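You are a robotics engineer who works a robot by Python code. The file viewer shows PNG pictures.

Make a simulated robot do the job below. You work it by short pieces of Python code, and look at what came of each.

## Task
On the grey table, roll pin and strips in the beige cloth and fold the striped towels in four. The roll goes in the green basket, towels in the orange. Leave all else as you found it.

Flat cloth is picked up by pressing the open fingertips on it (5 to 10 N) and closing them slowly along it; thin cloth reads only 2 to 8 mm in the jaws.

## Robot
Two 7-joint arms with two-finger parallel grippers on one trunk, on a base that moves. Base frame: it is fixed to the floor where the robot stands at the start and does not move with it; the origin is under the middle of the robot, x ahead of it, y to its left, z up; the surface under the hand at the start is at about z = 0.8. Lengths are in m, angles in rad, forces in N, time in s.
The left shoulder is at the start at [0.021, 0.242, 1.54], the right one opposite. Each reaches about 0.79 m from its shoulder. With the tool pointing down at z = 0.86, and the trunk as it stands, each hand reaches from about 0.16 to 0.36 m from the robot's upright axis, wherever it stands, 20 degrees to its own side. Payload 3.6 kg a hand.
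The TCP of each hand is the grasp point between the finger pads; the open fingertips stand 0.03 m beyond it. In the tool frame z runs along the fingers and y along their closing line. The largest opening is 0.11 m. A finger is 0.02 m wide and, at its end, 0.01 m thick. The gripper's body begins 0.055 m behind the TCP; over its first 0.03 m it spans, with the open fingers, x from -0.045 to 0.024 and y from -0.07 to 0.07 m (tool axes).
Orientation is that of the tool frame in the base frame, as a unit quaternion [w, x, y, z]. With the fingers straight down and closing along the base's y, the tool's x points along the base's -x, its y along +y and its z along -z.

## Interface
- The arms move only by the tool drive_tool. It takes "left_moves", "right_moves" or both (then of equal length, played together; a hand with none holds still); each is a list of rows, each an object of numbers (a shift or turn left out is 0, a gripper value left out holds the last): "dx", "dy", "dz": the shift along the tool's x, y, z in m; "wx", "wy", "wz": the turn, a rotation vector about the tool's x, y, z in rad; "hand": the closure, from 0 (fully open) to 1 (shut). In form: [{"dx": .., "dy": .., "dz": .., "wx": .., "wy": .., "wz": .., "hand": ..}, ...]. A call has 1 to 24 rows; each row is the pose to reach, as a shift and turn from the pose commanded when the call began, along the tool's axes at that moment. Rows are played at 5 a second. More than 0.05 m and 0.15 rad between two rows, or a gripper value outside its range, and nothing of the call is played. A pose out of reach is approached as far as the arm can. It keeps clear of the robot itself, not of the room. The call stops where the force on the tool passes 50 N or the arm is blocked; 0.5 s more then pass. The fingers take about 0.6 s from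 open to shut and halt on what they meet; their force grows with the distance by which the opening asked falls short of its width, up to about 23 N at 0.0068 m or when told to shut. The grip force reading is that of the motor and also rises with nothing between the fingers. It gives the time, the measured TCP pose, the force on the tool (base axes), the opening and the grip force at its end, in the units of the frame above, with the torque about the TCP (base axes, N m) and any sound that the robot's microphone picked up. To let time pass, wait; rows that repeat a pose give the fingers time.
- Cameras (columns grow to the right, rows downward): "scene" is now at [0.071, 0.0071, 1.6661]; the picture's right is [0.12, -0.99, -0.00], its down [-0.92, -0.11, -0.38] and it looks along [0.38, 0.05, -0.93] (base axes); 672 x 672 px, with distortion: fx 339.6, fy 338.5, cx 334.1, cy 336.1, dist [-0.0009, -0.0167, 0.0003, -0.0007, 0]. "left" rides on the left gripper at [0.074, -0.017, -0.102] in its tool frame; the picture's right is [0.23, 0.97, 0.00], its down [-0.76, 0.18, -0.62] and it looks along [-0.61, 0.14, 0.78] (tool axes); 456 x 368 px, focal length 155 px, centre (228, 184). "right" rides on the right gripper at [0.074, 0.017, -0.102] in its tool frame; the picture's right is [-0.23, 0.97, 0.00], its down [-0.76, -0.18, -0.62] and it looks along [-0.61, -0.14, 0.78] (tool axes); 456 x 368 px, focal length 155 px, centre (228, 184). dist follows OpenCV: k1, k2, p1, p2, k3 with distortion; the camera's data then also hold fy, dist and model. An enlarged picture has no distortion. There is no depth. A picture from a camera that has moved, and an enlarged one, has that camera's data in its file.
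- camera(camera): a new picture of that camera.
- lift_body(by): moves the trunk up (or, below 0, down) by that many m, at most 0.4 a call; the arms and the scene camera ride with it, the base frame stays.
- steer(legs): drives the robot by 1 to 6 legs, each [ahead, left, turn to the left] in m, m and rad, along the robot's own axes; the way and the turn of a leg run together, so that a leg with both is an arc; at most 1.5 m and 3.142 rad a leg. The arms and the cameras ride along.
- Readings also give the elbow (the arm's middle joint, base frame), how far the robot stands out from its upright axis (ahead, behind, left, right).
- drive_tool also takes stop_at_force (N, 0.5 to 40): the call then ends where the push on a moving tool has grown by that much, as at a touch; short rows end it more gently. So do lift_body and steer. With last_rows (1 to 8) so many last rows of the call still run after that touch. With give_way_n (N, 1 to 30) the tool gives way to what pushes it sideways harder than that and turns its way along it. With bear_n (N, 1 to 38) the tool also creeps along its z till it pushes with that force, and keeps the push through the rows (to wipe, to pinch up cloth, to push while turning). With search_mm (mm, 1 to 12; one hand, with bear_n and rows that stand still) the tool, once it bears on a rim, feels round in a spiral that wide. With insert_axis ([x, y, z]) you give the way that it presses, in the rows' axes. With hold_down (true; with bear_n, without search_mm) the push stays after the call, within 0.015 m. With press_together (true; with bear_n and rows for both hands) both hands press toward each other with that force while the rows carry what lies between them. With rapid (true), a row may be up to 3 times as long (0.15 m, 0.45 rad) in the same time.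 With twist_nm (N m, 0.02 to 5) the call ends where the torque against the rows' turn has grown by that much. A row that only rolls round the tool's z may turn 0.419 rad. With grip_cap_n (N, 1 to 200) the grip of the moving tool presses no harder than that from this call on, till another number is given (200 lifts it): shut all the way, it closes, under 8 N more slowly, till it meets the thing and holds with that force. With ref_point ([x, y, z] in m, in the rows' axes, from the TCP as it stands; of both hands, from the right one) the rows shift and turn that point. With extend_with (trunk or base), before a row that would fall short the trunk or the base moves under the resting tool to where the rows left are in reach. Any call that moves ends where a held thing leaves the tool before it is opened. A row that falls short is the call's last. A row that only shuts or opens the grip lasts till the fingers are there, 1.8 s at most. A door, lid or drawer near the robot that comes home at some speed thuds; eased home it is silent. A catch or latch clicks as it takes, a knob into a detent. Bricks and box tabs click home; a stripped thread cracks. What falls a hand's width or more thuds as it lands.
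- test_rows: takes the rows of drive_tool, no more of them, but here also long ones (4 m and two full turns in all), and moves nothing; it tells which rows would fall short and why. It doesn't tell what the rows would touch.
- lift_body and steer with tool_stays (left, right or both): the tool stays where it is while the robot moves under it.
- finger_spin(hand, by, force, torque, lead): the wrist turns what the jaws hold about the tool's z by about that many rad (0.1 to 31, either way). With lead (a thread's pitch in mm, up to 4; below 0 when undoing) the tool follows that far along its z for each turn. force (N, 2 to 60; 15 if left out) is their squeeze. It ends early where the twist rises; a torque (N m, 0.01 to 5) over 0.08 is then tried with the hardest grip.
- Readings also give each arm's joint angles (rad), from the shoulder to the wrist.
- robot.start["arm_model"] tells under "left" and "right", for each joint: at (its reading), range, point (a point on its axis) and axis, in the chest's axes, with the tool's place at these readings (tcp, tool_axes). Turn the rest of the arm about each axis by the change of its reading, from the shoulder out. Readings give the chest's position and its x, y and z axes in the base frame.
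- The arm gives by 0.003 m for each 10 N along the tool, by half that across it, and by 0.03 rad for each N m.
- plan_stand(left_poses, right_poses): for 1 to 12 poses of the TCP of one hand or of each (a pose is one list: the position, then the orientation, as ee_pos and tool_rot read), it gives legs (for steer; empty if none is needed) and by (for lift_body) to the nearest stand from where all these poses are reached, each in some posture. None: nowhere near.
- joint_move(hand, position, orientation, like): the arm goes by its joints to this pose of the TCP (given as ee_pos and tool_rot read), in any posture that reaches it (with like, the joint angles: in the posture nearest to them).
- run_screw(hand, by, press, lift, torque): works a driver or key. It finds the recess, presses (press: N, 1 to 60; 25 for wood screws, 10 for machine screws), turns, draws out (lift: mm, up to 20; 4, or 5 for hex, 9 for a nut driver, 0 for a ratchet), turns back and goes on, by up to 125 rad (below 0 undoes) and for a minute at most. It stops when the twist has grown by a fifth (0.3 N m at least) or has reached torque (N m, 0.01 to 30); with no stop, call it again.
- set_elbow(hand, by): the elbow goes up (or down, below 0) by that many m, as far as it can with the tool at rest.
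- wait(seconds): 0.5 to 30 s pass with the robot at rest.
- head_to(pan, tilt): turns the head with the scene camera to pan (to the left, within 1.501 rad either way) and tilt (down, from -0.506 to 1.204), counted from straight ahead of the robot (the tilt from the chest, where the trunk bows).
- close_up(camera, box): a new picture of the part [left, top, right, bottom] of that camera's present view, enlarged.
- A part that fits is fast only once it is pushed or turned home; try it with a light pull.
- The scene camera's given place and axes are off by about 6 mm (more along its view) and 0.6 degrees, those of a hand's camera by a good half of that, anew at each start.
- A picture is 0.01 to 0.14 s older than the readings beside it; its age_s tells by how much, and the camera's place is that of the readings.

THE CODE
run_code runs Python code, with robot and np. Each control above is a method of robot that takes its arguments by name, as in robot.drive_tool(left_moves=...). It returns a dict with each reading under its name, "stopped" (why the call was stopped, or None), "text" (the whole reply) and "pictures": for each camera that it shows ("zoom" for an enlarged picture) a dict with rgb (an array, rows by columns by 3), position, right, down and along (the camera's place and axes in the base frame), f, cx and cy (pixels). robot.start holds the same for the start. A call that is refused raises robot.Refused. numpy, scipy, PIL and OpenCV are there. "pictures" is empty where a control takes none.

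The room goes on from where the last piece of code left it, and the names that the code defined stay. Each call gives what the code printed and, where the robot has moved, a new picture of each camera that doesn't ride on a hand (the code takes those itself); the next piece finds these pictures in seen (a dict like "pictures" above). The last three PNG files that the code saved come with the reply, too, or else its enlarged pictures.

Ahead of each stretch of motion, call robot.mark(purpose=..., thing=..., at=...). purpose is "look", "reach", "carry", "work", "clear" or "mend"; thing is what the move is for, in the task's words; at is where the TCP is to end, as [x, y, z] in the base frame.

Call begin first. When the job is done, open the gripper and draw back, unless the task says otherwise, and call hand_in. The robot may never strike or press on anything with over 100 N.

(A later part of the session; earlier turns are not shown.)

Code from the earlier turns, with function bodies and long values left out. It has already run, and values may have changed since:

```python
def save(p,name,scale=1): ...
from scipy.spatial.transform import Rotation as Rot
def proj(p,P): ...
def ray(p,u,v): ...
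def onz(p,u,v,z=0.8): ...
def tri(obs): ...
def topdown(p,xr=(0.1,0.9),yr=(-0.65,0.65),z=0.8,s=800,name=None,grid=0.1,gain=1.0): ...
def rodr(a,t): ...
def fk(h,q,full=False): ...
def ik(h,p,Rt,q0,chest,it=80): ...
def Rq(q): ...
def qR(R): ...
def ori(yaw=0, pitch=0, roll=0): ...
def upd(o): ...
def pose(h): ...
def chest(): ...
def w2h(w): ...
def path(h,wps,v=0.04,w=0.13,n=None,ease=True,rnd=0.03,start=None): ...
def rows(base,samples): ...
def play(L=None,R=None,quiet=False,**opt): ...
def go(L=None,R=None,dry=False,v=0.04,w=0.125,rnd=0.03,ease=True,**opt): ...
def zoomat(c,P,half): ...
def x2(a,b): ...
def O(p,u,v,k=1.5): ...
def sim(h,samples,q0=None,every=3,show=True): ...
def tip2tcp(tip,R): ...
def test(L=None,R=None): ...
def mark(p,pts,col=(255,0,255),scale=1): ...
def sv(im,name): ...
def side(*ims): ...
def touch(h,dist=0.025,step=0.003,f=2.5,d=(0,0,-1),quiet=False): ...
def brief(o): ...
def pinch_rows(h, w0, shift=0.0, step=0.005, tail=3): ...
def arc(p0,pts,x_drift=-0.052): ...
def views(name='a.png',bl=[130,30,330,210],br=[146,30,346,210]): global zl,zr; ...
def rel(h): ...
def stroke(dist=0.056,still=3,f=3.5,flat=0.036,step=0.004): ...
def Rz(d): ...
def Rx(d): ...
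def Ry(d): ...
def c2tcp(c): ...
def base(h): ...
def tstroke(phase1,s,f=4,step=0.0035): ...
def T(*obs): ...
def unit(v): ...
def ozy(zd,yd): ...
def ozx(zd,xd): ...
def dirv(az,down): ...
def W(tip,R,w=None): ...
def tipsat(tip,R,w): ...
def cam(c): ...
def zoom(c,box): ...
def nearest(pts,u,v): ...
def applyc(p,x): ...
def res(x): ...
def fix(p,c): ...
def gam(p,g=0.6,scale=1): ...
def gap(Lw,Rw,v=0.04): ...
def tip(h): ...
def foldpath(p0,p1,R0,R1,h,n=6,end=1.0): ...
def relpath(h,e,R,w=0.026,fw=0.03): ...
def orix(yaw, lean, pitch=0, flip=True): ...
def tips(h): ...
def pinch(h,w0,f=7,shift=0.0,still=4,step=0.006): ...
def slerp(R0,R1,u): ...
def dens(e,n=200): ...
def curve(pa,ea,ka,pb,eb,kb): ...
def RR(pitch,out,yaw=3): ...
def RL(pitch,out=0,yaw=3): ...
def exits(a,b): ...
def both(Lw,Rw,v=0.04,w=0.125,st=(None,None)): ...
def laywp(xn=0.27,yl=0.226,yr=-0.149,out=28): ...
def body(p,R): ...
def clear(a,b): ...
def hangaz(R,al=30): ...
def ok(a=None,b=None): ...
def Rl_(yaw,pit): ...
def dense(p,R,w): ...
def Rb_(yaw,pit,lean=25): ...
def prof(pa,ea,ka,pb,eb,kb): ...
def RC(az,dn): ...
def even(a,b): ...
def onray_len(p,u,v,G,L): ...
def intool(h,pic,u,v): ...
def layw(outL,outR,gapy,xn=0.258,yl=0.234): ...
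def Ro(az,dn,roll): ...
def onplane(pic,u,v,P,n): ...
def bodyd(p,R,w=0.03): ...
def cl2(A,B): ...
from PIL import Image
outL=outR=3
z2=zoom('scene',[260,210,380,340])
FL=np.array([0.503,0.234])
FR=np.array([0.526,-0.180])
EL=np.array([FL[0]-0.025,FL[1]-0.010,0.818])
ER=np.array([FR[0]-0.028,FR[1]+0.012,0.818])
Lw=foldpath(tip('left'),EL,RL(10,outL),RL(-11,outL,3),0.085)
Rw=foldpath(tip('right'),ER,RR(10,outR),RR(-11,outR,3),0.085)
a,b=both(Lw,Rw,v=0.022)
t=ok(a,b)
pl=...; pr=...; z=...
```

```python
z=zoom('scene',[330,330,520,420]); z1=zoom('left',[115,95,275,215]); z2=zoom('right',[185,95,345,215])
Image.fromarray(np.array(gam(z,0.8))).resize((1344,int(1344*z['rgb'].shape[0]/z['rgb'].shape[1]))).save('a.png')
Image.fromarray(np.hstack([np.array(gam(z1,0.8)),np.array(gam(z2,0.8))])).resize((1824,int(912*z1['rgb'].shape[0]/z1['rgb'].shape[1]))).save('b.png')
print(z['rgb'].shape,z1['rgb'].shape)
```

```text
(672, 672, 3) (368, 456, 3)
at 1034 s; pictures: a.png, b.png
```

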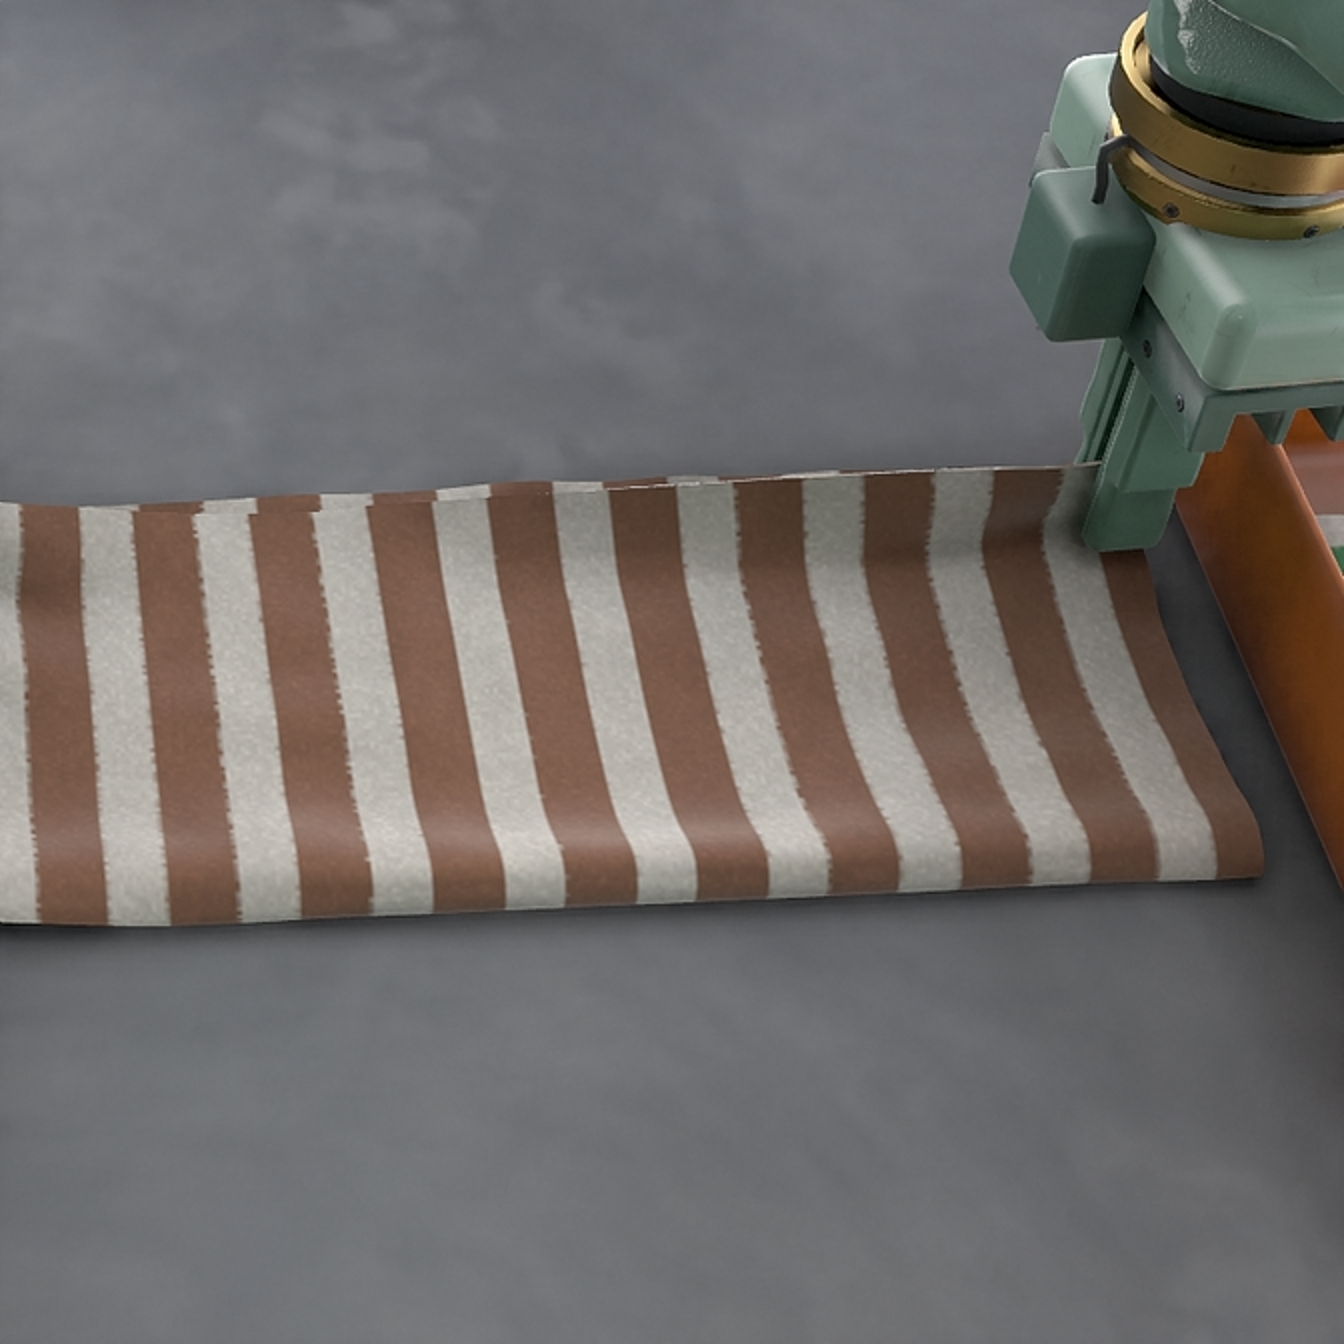

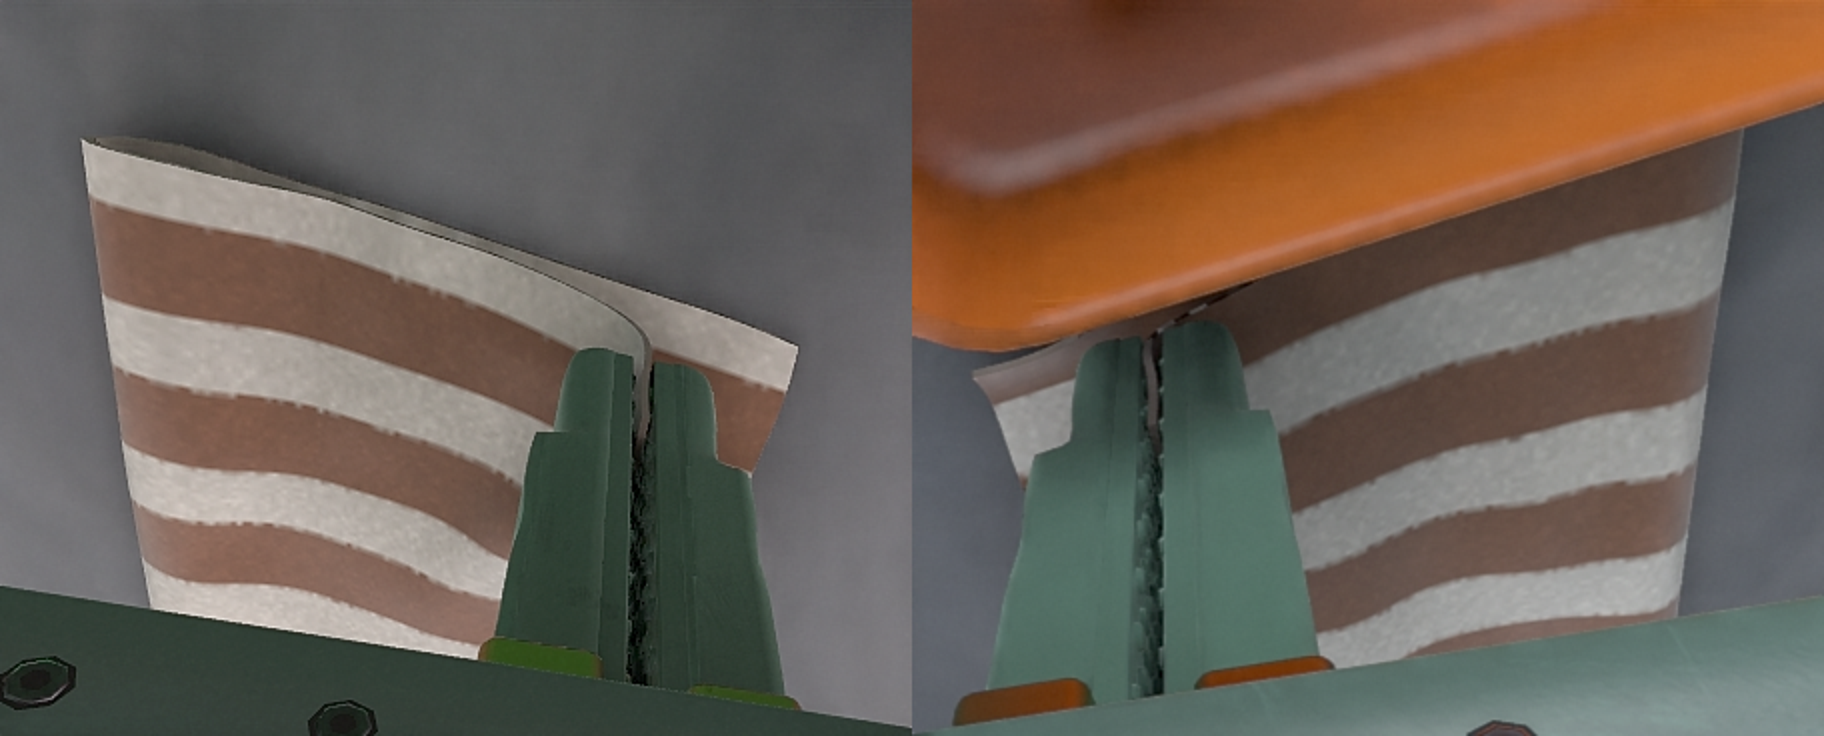

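```python
pL,RLc=base('left'); pR,RRc=base('right')
ux=np.array([0.9985,0.055,0])
dL=ux*0.002; dR=ux*0.005
h=w2h(0.026)
up=np.array([0,0,1.])
A=[(pL+dL,RLc,None),(pL+dL,RLc,h),(pL+dL,RLc,h),(pL+dL+ux*0.010,RLc,h),(pL+dL+ux*0.021+up*0.002,RLc,h),(pL+dL+ux*0.026+up*0.018,RLc,h),(pL+dL+ux*0.026+up*0.04,RLc,h)]
B=[(pR+dR,RRc,None),(pR+dR,RRc,h),(pR+dR,RRc,h),(pR+dR+ux*0.010,RRc,h),(pR+dR+ux*0.021+up*0.002,RRc,h),(pR+dR+ux*0.026+up*0.018,RRc,h),(pR+dR+ux*0.026+up*0.04,RRc,h)]
t=ok(A,B);print(t)
if 'every row' in t:
    robot.mark(purpose="mend",thing="brown striped towel",at=[float(v) for v in B[-1][0]])
    r=play(A,B)
    z=zoom('scene',[270,280,540,470]); Image.fromarray(z['rgb']).resize((1344,1344)).save('a.png')
    topdown(z,(0.3,0.6),(-0.25,0.3),0.803,2000,name='b.png',grid=0.05,gain=1.5)
    z1=zoom('left',[115,95,295,235]); z2=zoom('right',[165,95,345,235])
    Image.fromarray(np.hstack([np.array(gam(z1,0.8)),np.array(gam(z2,0.8))])).resize((1824,736)).save('c.png')
```

```text
every row is in reach
t=1035.8 stop=None
 l p=[0.5121, 0.224, 0.8878] F=[0.1, -0.2, 0.3] w=0.0259 gf=0.1 q=[1.09, -0.14, -0.89, 0.63, 1.42, -2.07, -0.28] el=[0.29, 0.35, 1.12]
 r p=[0.5348, -0.164, 0.8868] F=[-0.3, -0.4, -0.5] w=0.0259 gf=0.0 q=[0.9, 0.48, -0.61, 1.0, 1.52, -2.24, -0.59] el=[0.28, -0.2, 1.09]
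 !! stops so far: 1
at 1036 s; pictures: scene, a.png, b.png, c.png
```

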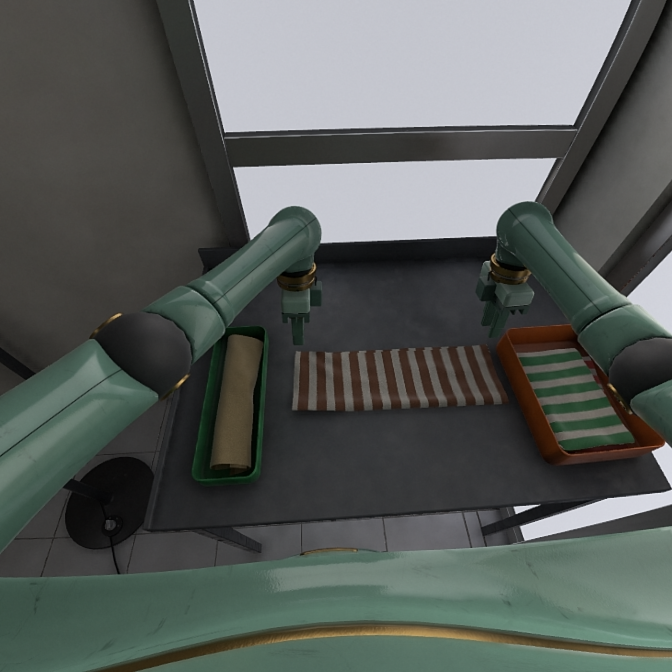

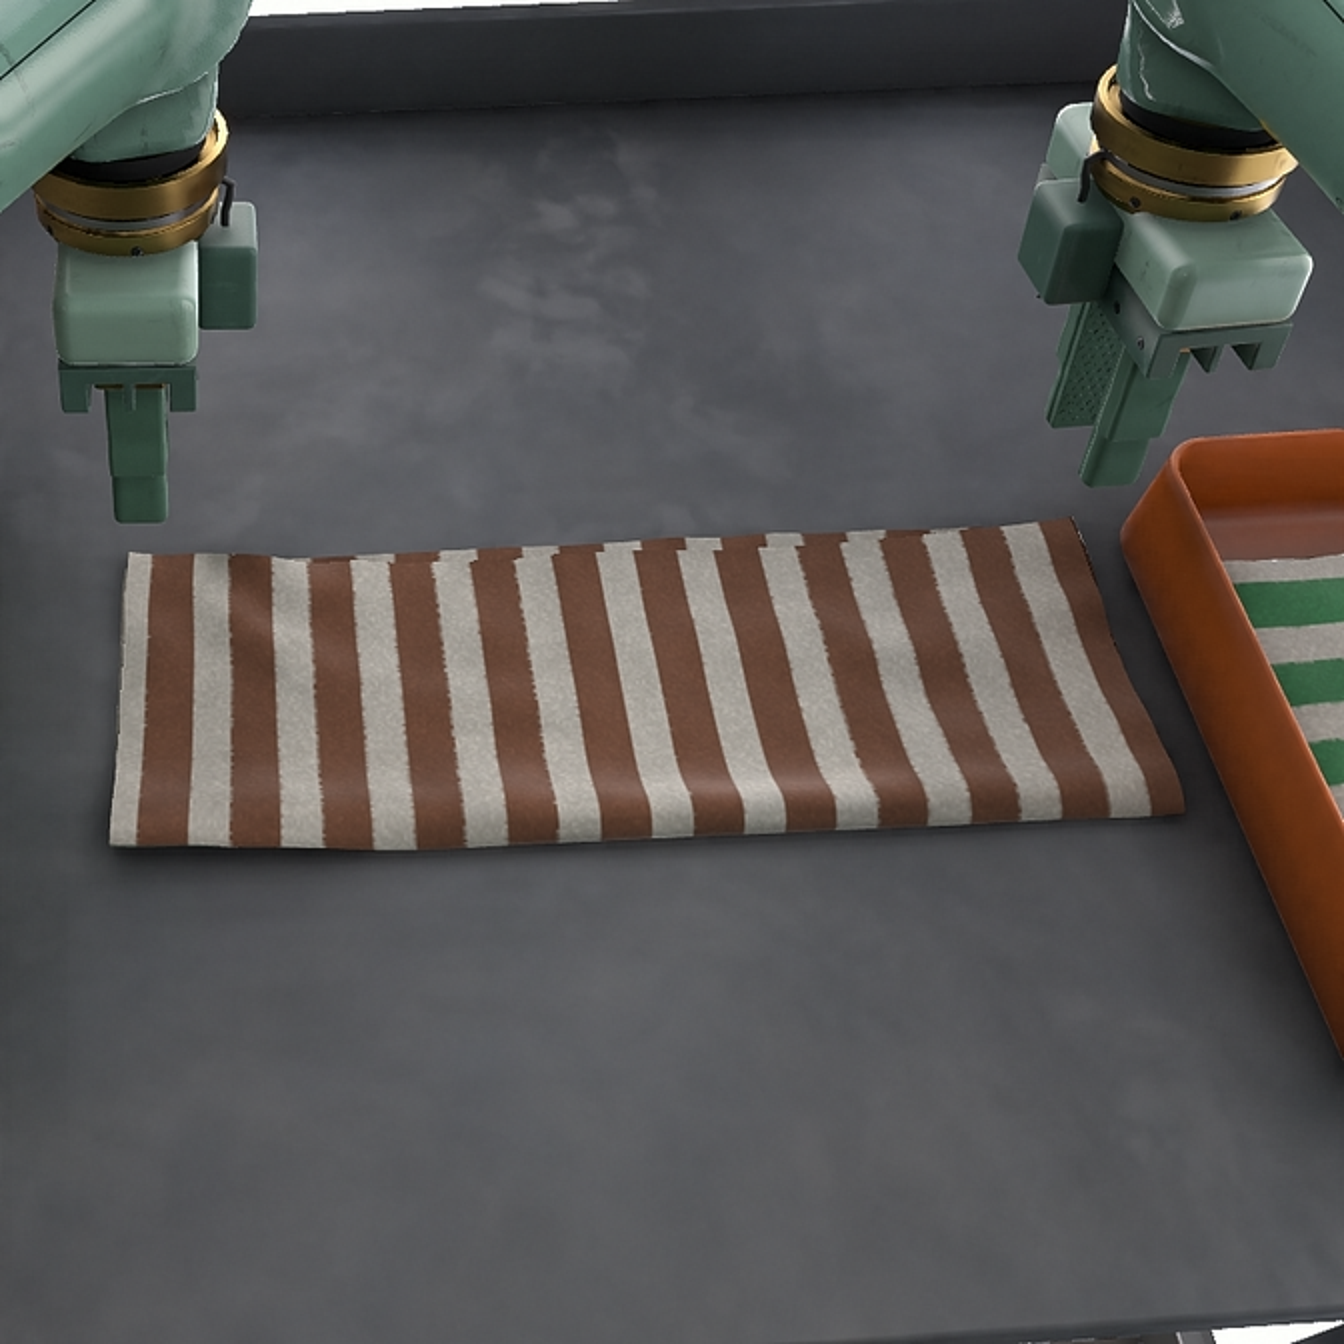

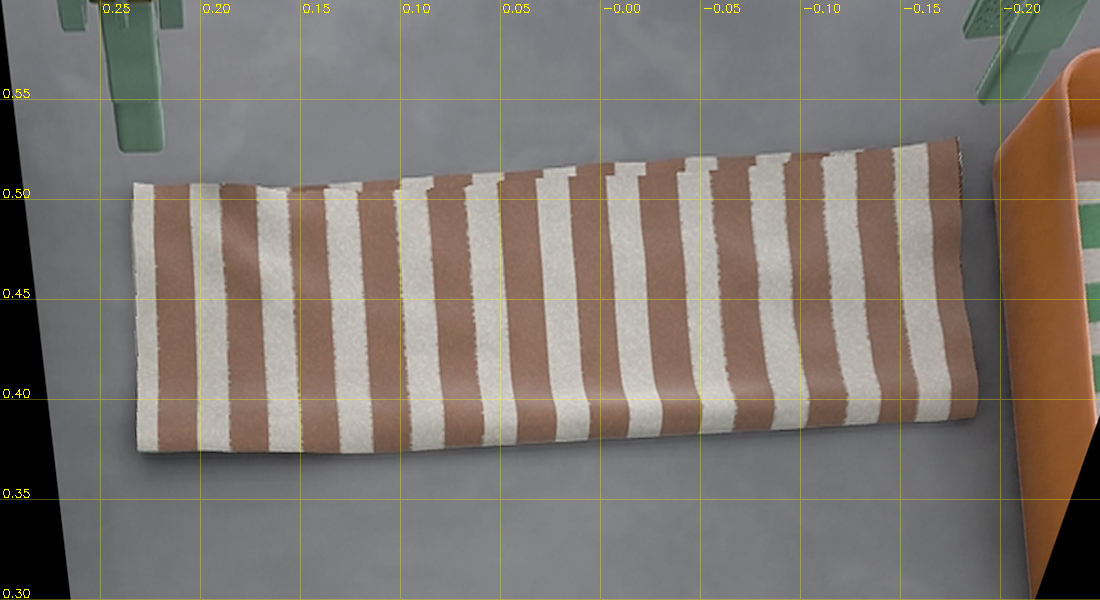

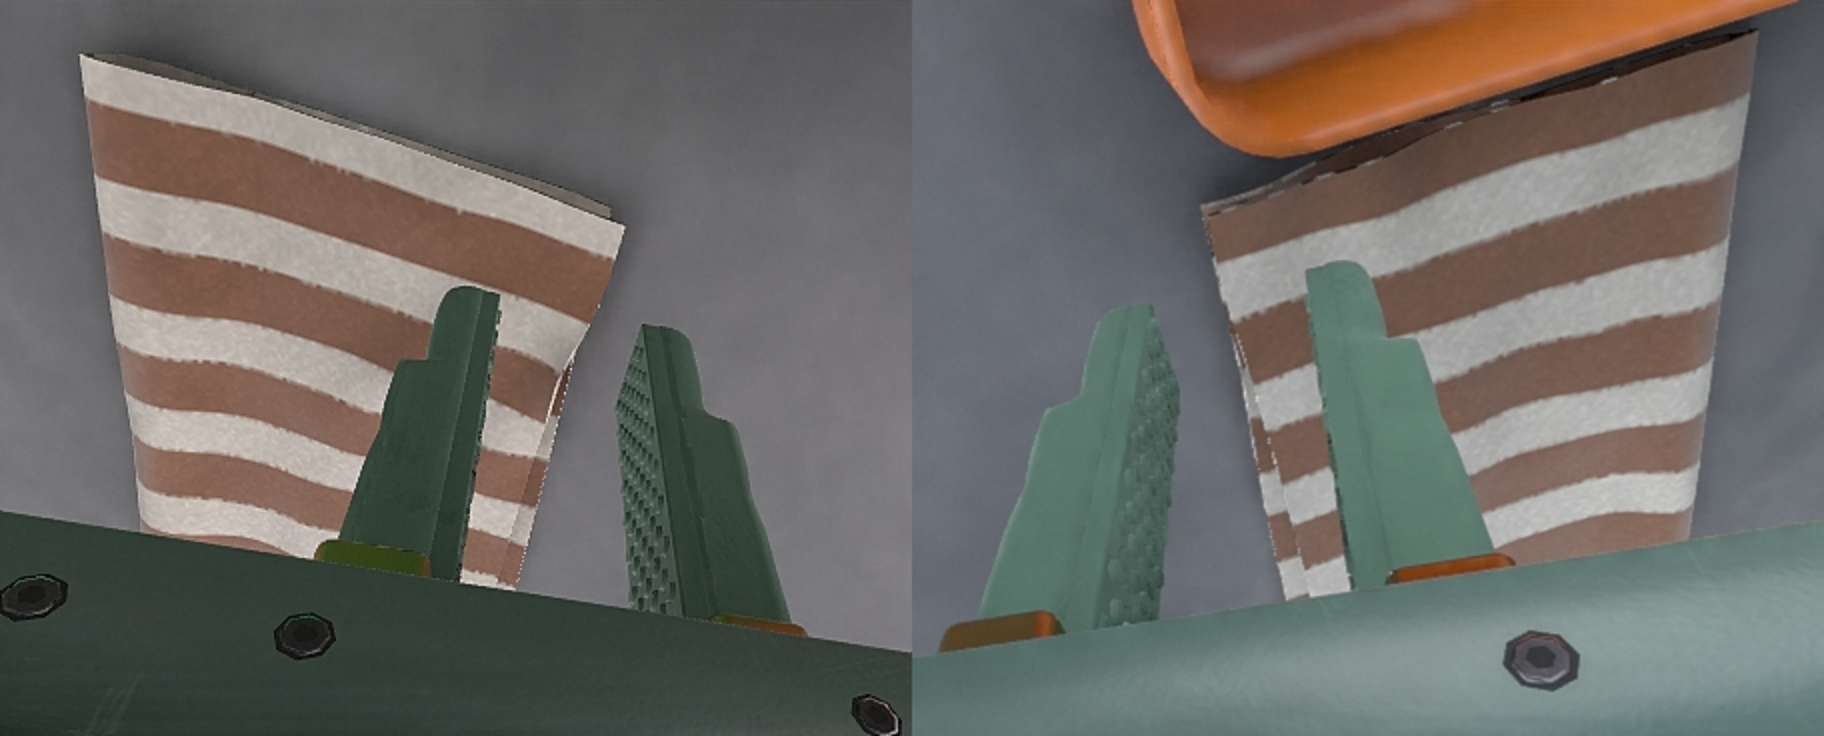

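```python
Lw=[W([0.48,0.25,0.92],slerp(pose('left')[1],RL(25,0,5),0.4)),W([0.44,0.29,1.0],RL(25,0,5))]
Rp=orix(3,20)
R0=pose('right')[1]
Rw=[W([0.49,-0.11,0.895],slerp(R0,Rp,0.35),0.02),W([0.42,-0.02,0.885],slerp(R0,Rp,0.8),0.008),W([0.386,0.022,0.845],Rp,0.004)]
a,b=both(Lw,Rw,v=0.03,w=0.13)
t=ok(a,b);print(len(a),t)
sim('right',b,every=3)
print(np.round(Rp,2))
```

```text
15 every row is in reach
r 0 [ 0.529 -0.157  0.891] el [ 0.28 -0.21  1.08] q [ 0.87  0.5  -0.61  1.09  1.54 -2.26 -0.58] err 0.0000
r 3 [ 0.502 -0.121  0.915] el [ 0.25 -0.23  1.07] q [ 0.77  0.57 -0.65  1.47  1.6  -2.36 -0.62] err 0.0000
r 6 [ 0.468 -0.081  0.922] el [ 0.23 -0.24  1.06] q [ 0.67  0.59 -0.69  1.75  1.54 -2.36 -0.78] err 0.0000
r 9 [ 0.429 -0.038  0.916] el [ 0.21 -0.24  1.04] q [ 0.56  0.59 -0.75  1.97  1.38 -2.28 -1.01] err 0.0000
r 12 [0.391 0.005 0.89 ] el [ 0.18 -0.23  1.02] q [ 0.46  0.58 -0.86  2.08  1.1  -2.07 -1.33] err 0.0000
r 14 [0.376 0.021 0.873] el [ 0.17 -0.23  1.02] q [ 0.43  0.59 -0.93  2.09  0.97 -1.95 -1.46] err 0.0000
[[ 0.94  0.05  0.34]
 [ 0.05 -1.    0.02]
 [ 0.34 -0.   -0.94]]
at 1036 s; pictures: scene
```

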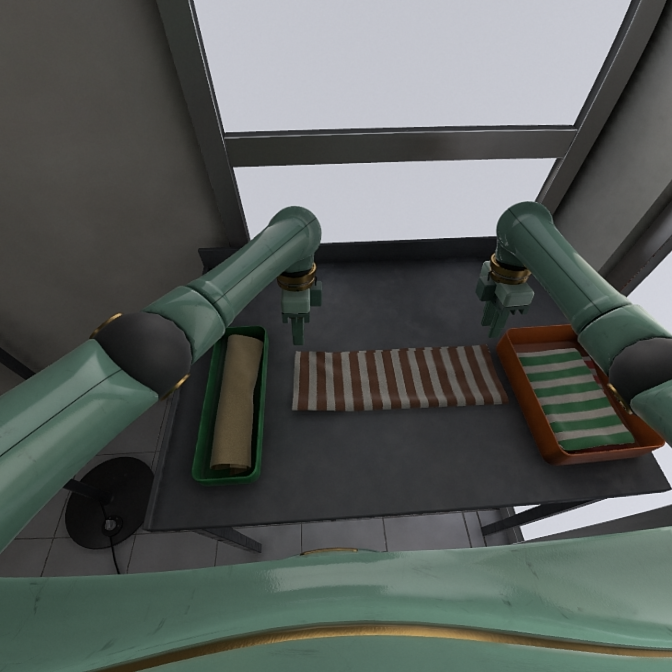

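```python
print([round(x[2],2) for x in b])
assert b[-1][2]>0.9
robot.mark(purpose="mend",thing="brown striped towel",at=[float(v) for v in b[-1][0]])
r=play(a,b)
pr=cam('right')
Image.fromarray(np.array(gam(pr,0.8))).resize((1368,1104),Image.LANCZOS).save('a.png')
topdown(pr,(0.33,0.56),(-0.2,0.25),0.804,3000,name='b.png',grid=0.02,gain=1.2)
print(tip('right'))
```

```text
[0.77, 0.78, 0.79, 0.8, 0.82, 0.83, 0.85, 0.87, 0.89, 0.9, 0.92, 0.94, 0.95, 0.96, 0.96]
t=1039.3 stop=None
 l p=[0.4277, 0.2896, 1.0275] F=[0.7, -0.2, 0.6] w=0.0259 gf=0.1 q=[0.88, 0.44, -0.94, 2.1, 1.54, -2.47, 0.52] el=[0.23, 0.52, 1.08]
 r p=[0.375, 0.0213, 0.8742] F=[-0.6, -0.6, 0.6] w=0.0032 gf=0.1 q=[0.44, 0.59, -0.93, 2.1, 0.98, -1.96, -1.46] el=[0.17, -0.23, 1.02]
 !! stops so far: 1
[0.385  0.0219 0.8459]
at 1039 s; pictures: scene, a.png, b.png
```

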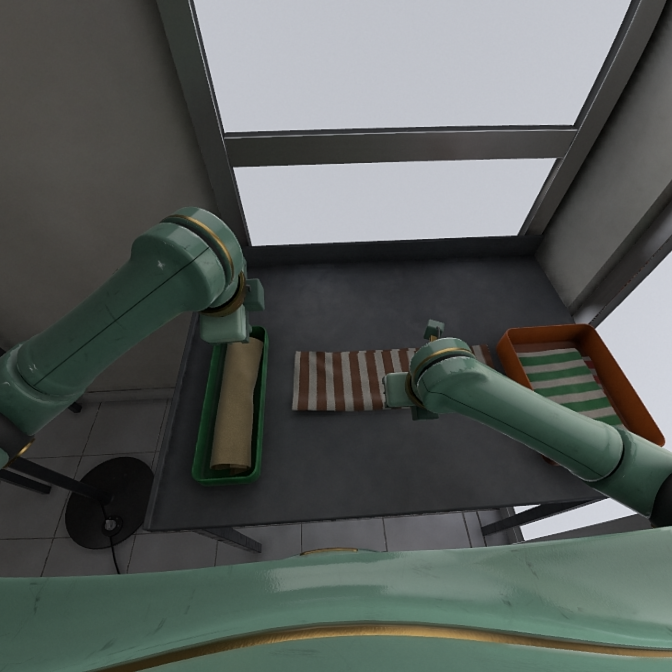

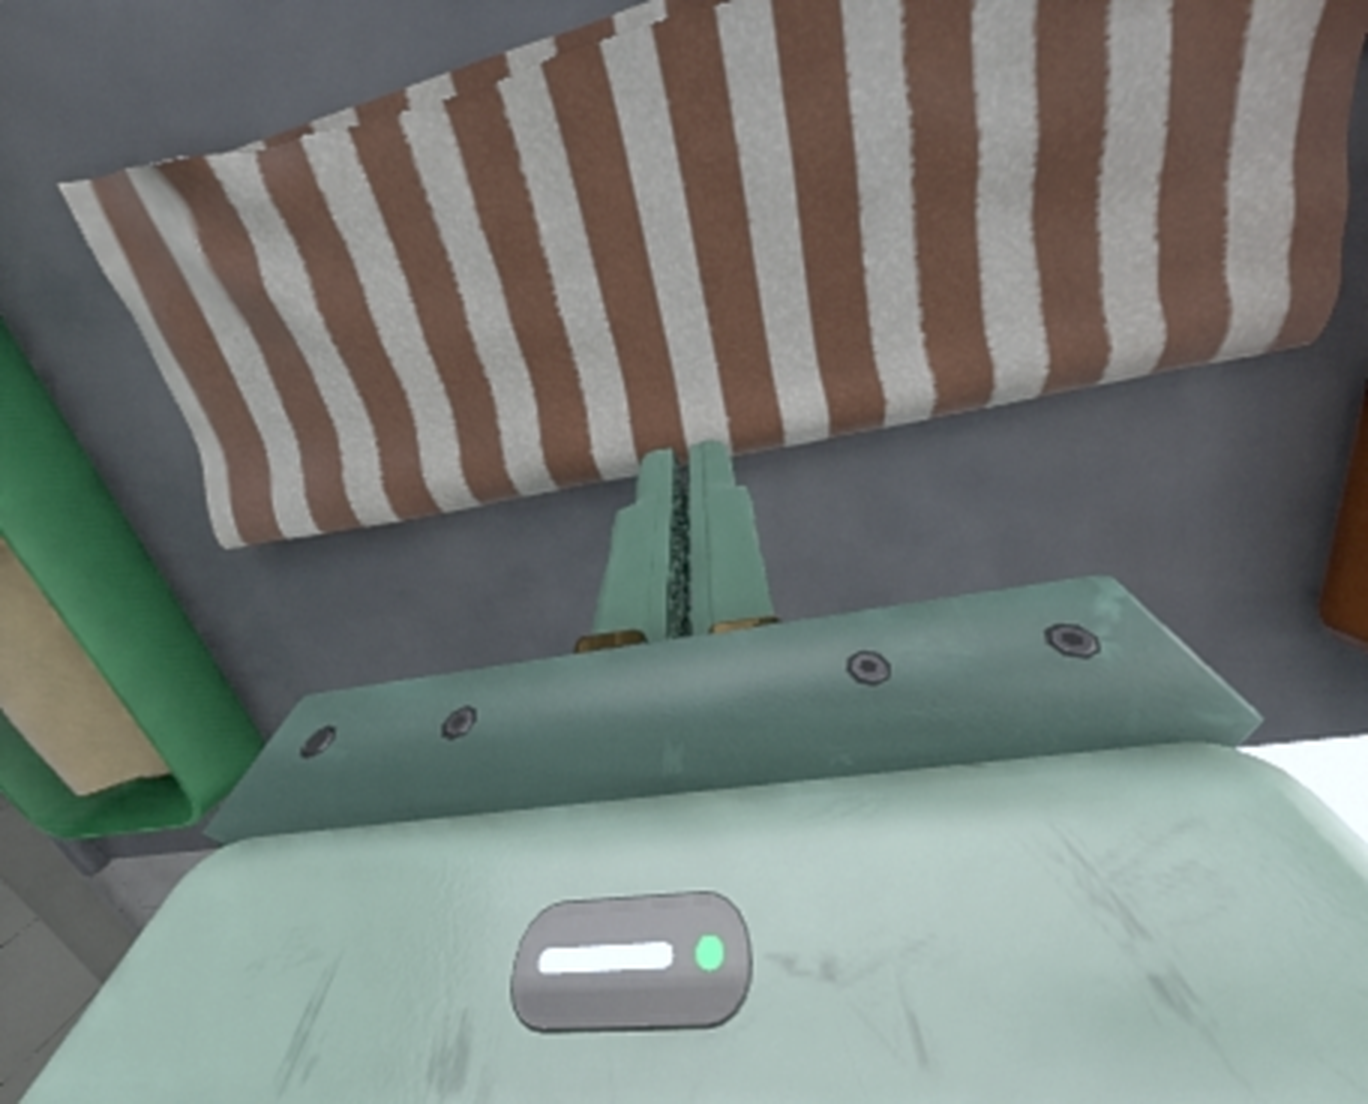

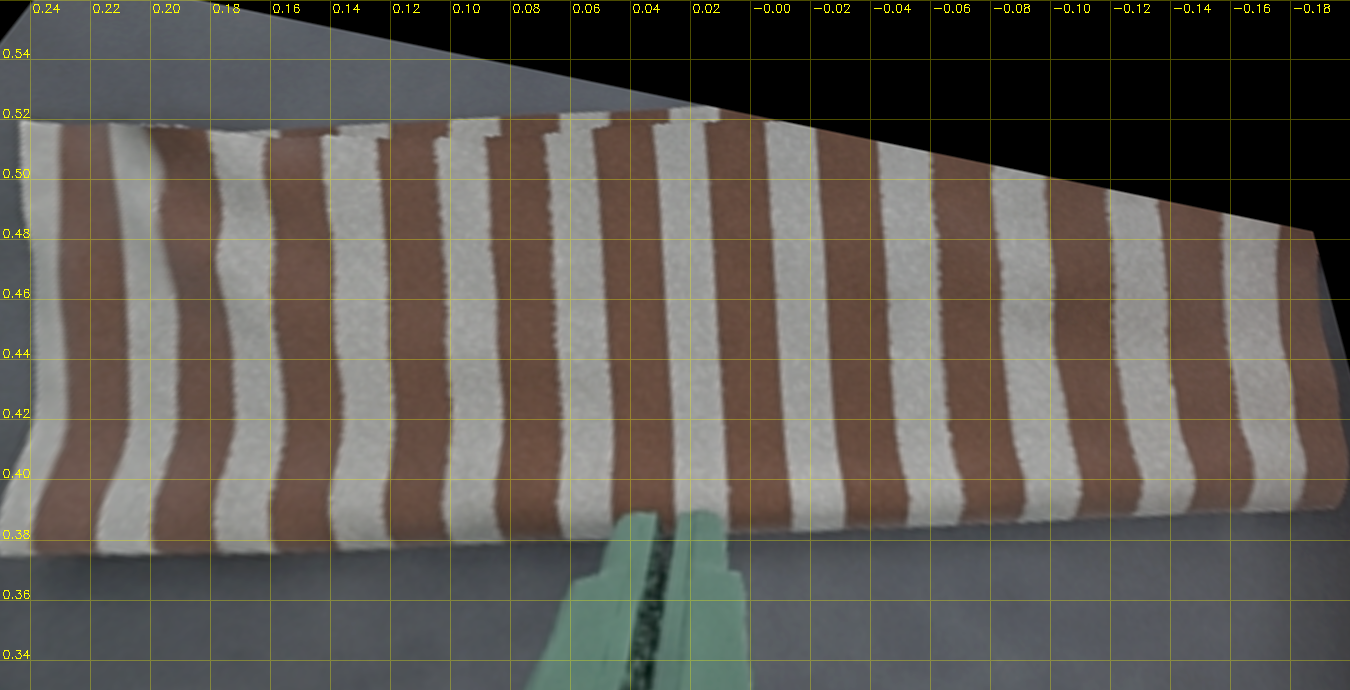

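```python
robot.mark(purpose="mend",thing="brown striped towel",at=[0.386,0.024,0.833])
b=path('right',[W([0.396,0.0245,0.823],Rp)],v=0.012)
play(None,b,quiet=True)
r=touch('right',dist=0.024,step=0.004,f=6)
print(tip('right'))
pr=zoom('right',[130,40,330,200])
Image.fromarray(np.array(gam(pr,0.8))).resize((1368,1104),Image.LANCZOS).save('a.png')
pl=zoomat('left',[0.42,0.02,0.81],45)
Image.fromarray(np.array(gam(pl,0.7))).resize((1368,1104),Image.LANCZOS).save('b.png')
```

```text
t=1042.1 stop=stopped in row 6 (right hand): the force on the tool changed by as much as was asked; the commanded pose now lies on the row's line, as far along as the tool got
 l p=[0.4275, 0.2895, 1.0275] F=[0.4, -0.5, 0.5] w=0.0259 gf=0.1 q=[0.88, 0.44, -0.94, 2.09, 1.54, -2.47, 0.52] el=[0.23, 0.52, 1.08]
 r p=[0.3861, 0.0235, 0.8338] F=[-0.2, -0.7, 2.1] w=0.0032 gf=0.1 q=[0.43, 0.57, -0.98, 1.95, 0.85, -1.77, -1.56] el=[0.17, -0.23, 1.01]
 !! stops so far: 1
 !! stopped in row 6 (right hand): the force on the tool changed by as much as was asked; the commanded pose now lies on the row's line, as far along as the tool got
[0.3964 0.024  0.8056]
at 1042 s; pictures: scene, a.png, b.png
```

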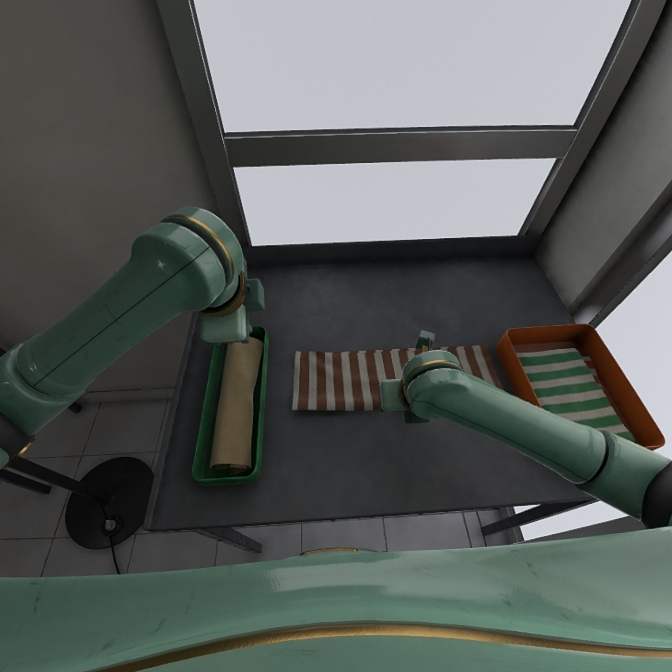

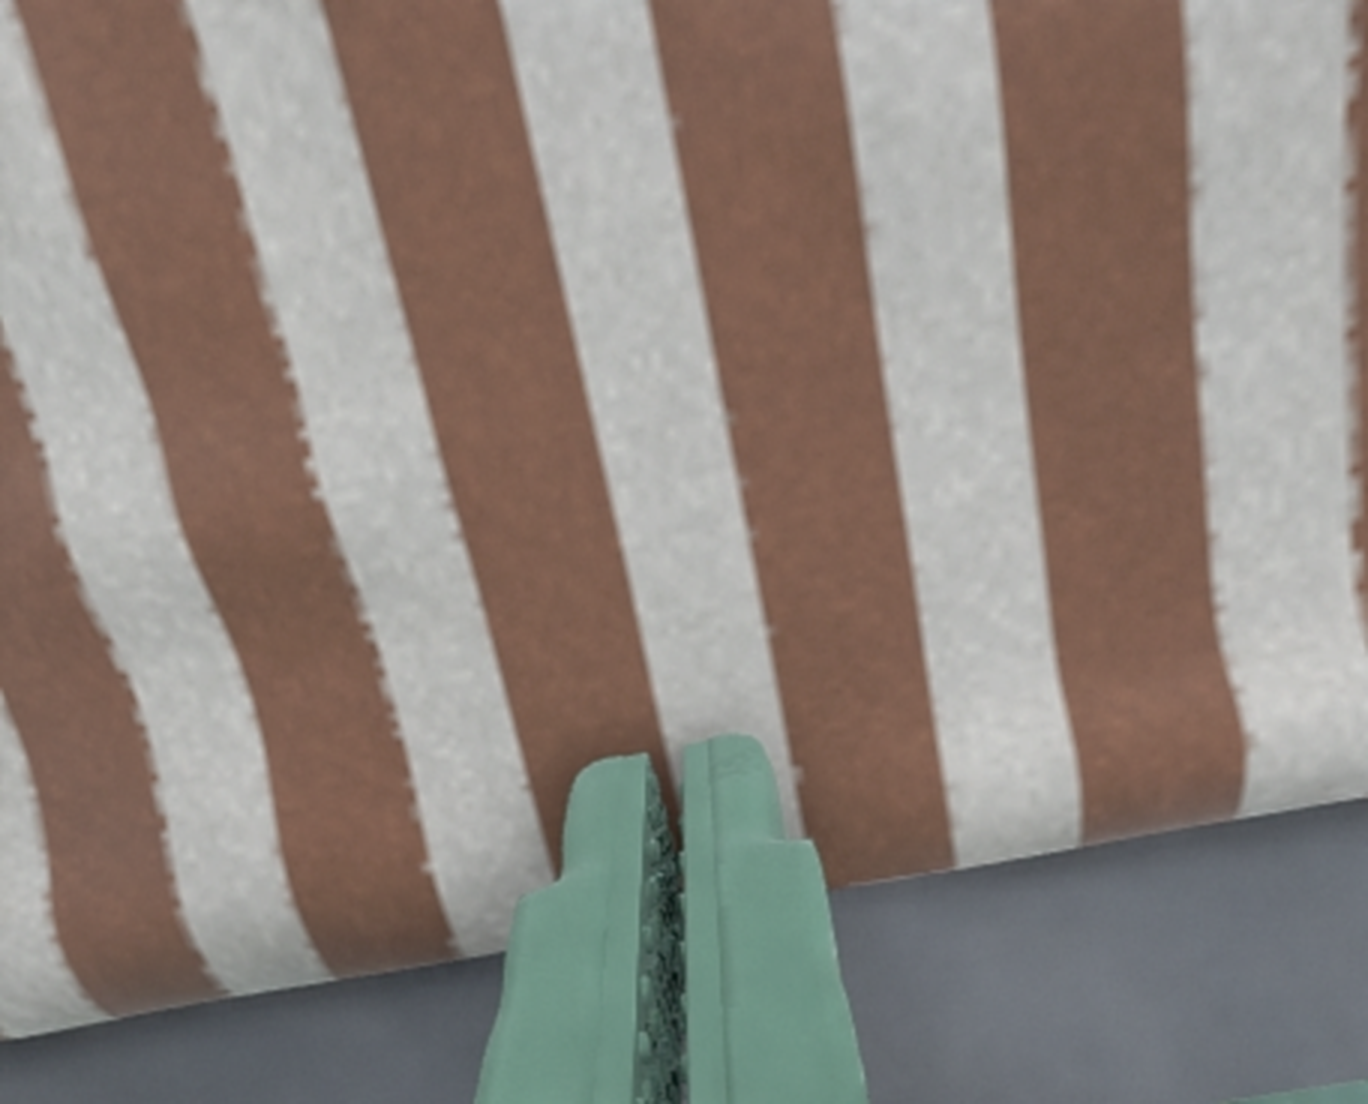

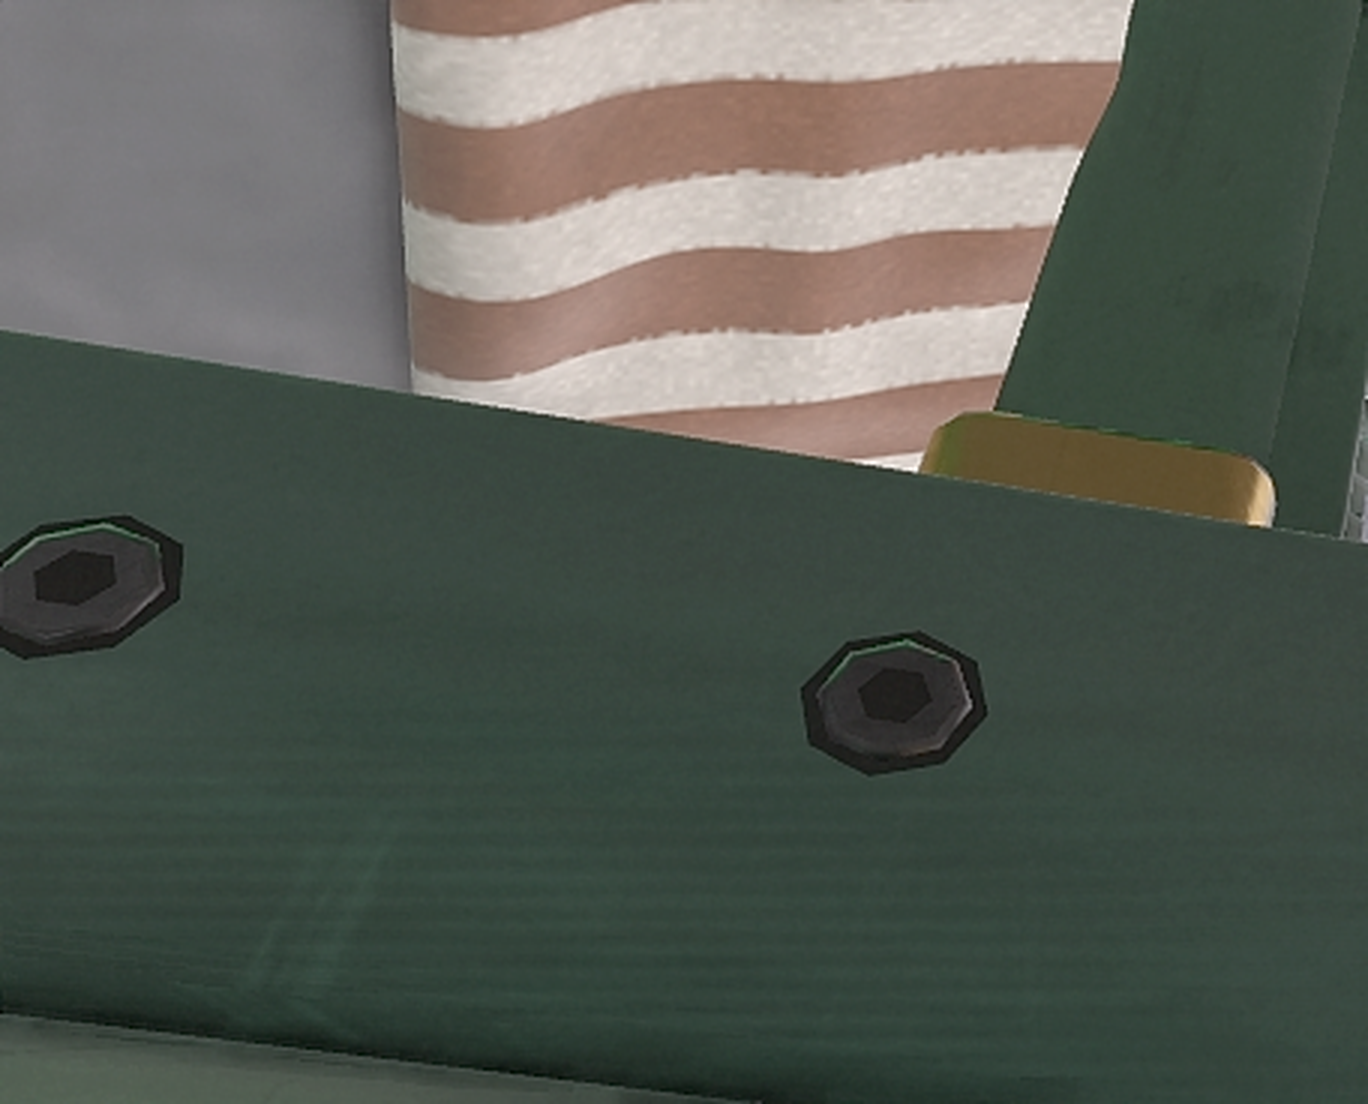

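```python
Rq=orix(3,30)
print(base('right')[0],pose('right')[0])
b=path('right',[W([0.399,0.0245,0.828],Rp,0.006),W([0.44,0.027,0.836],slerp(Rp,Rq,0.6),0.035),W([0.478,0.0285,0.824],Rq,0.044)],v=0.016,rnd=0.012)
t=ok(None,b);print(len(b),t)
robot.mark(purpose="mend",thing="brown striped towel",at=[float(v) for v in b[-1][0]])
r=play(None,b)
pr=zoom('right',[110,50,350,240])
Image.fromarray(np.array(gam(pr,0.8))).resize((1368,1104),Image.LANCZOS).save('a.png')
topdown(cam('right'),(0.36,0.56),(-0.12,0.18),0.804,4000,name='b.png',grid=0.02,gain=1.2)
z=zoom('scene',[280,300,520,450]); Image.fromarray(z['rgb']).resize((1344,1344)).save('c.png')
print(tip('right'))
```

```text
Traceback (most recent call last):
  File "code430", line 2, in <module>
    print(base('right')[0],pose('right')[0])
          ~~~~^^^^^^^^^
  File "code45", line 3, in base
    def base(h): return pose(h)
                        ~~~~^^^
  File "code7", line 7, in pose
    def pose(h): return np.array(S[h+'_ee_pos'],float),Rq(S[h+'_tool_rot'])
                                                       ~~^^^^^^^^^^^^^^^^^^
TypeError: 'numpy.ndarray' object is not callable
at 1042 s; pictures: none, as the robot has not moved
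```

```python
def Rq(q): return Rot.from_quat([q[1],q[2],q[3],q[0]]).as_matrix()
print(np.round(pose('right')[1]-Rp,3))
R30=orix(3,30)
b=path('right',[W([0.399,0.0245,0.828],Rp,0.006),W([0.44,0.027,0.836],slerp(Rp,R30,0.6),0.035),W([0.478,0.0285,0.824],R30,0.044)],v=0.016,rnd=0.012)
t=ok(None,b);print(len(b),t)
for x in b: print(np.round(x[0]+0.03*x[1][:,2],3),round(x[2],2))
assert 'every row' in t and np.abs(pose('right')[1]-Rp).max()<0.03
robot.mark(purpose="mend",thing="brown striped towel",at=[float(v) for v in b[-1][0]])
r=play(None,b)
pr=zoom('right',[110,50,350,240])
Image.fromarray(np.array(gam(pr,0.8))).resize((1368,1104),Image.LANCZOS).save('a.png')
topdown(cam('right'),(0.36,0.56),(-0.12,0.18),0.804,4000,name='b.png',grid=0.02,gain=1.2)
z=zoom('scene',[280,300,520,450]); Image.fromarray(z['rgb']).resize((1344,1344)).save('c.png')
print(tip('right'))
```

```text
[[-0.     0.002  0.001]
 [ 0.003  0.    -0.001]
 [ 0.001  0.002  0.   ]]
8 every row is in reach
[0.398 0.024 0.815] 0.96
[0.403 0.025 0.826] 0.94
[0.415 0.025 0.831] 0.84
[0.429 0.026 0.834] 0.75
[0.444 0.027 0.834] 0.67
[0.457 0.028 0.83 ] 0.64
[0.471 0.028 0.826] 0.62
[0.478 0.028 0.824] 0.6
t=1044.1 stop=None
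 l p=[0.4277, 0.2895, 1.0275] F=[0.4, -0.5, 0.6] w=0.0259 gf=0.0 q=[0.88, 0.44, -0.94, 2.09, 1.54, -2.47, 0.52] el=[0.23, 0.52, 1.08]
 r p=[0.4624, 0.028, 0.8504] F=[-1.3, -0.7, 0.6] w=0.0424 gf=0.1 q=[0.55, 0.53, -0.99, 1.8, 0.71, -1.6, -1.64] el=[0.2, -0.21, 1.02]
 !! stops so far: 1
[0.4773 0.0286 0.8244]
at 1044 s; pictures: scene, a.png, b.png, c.png
```

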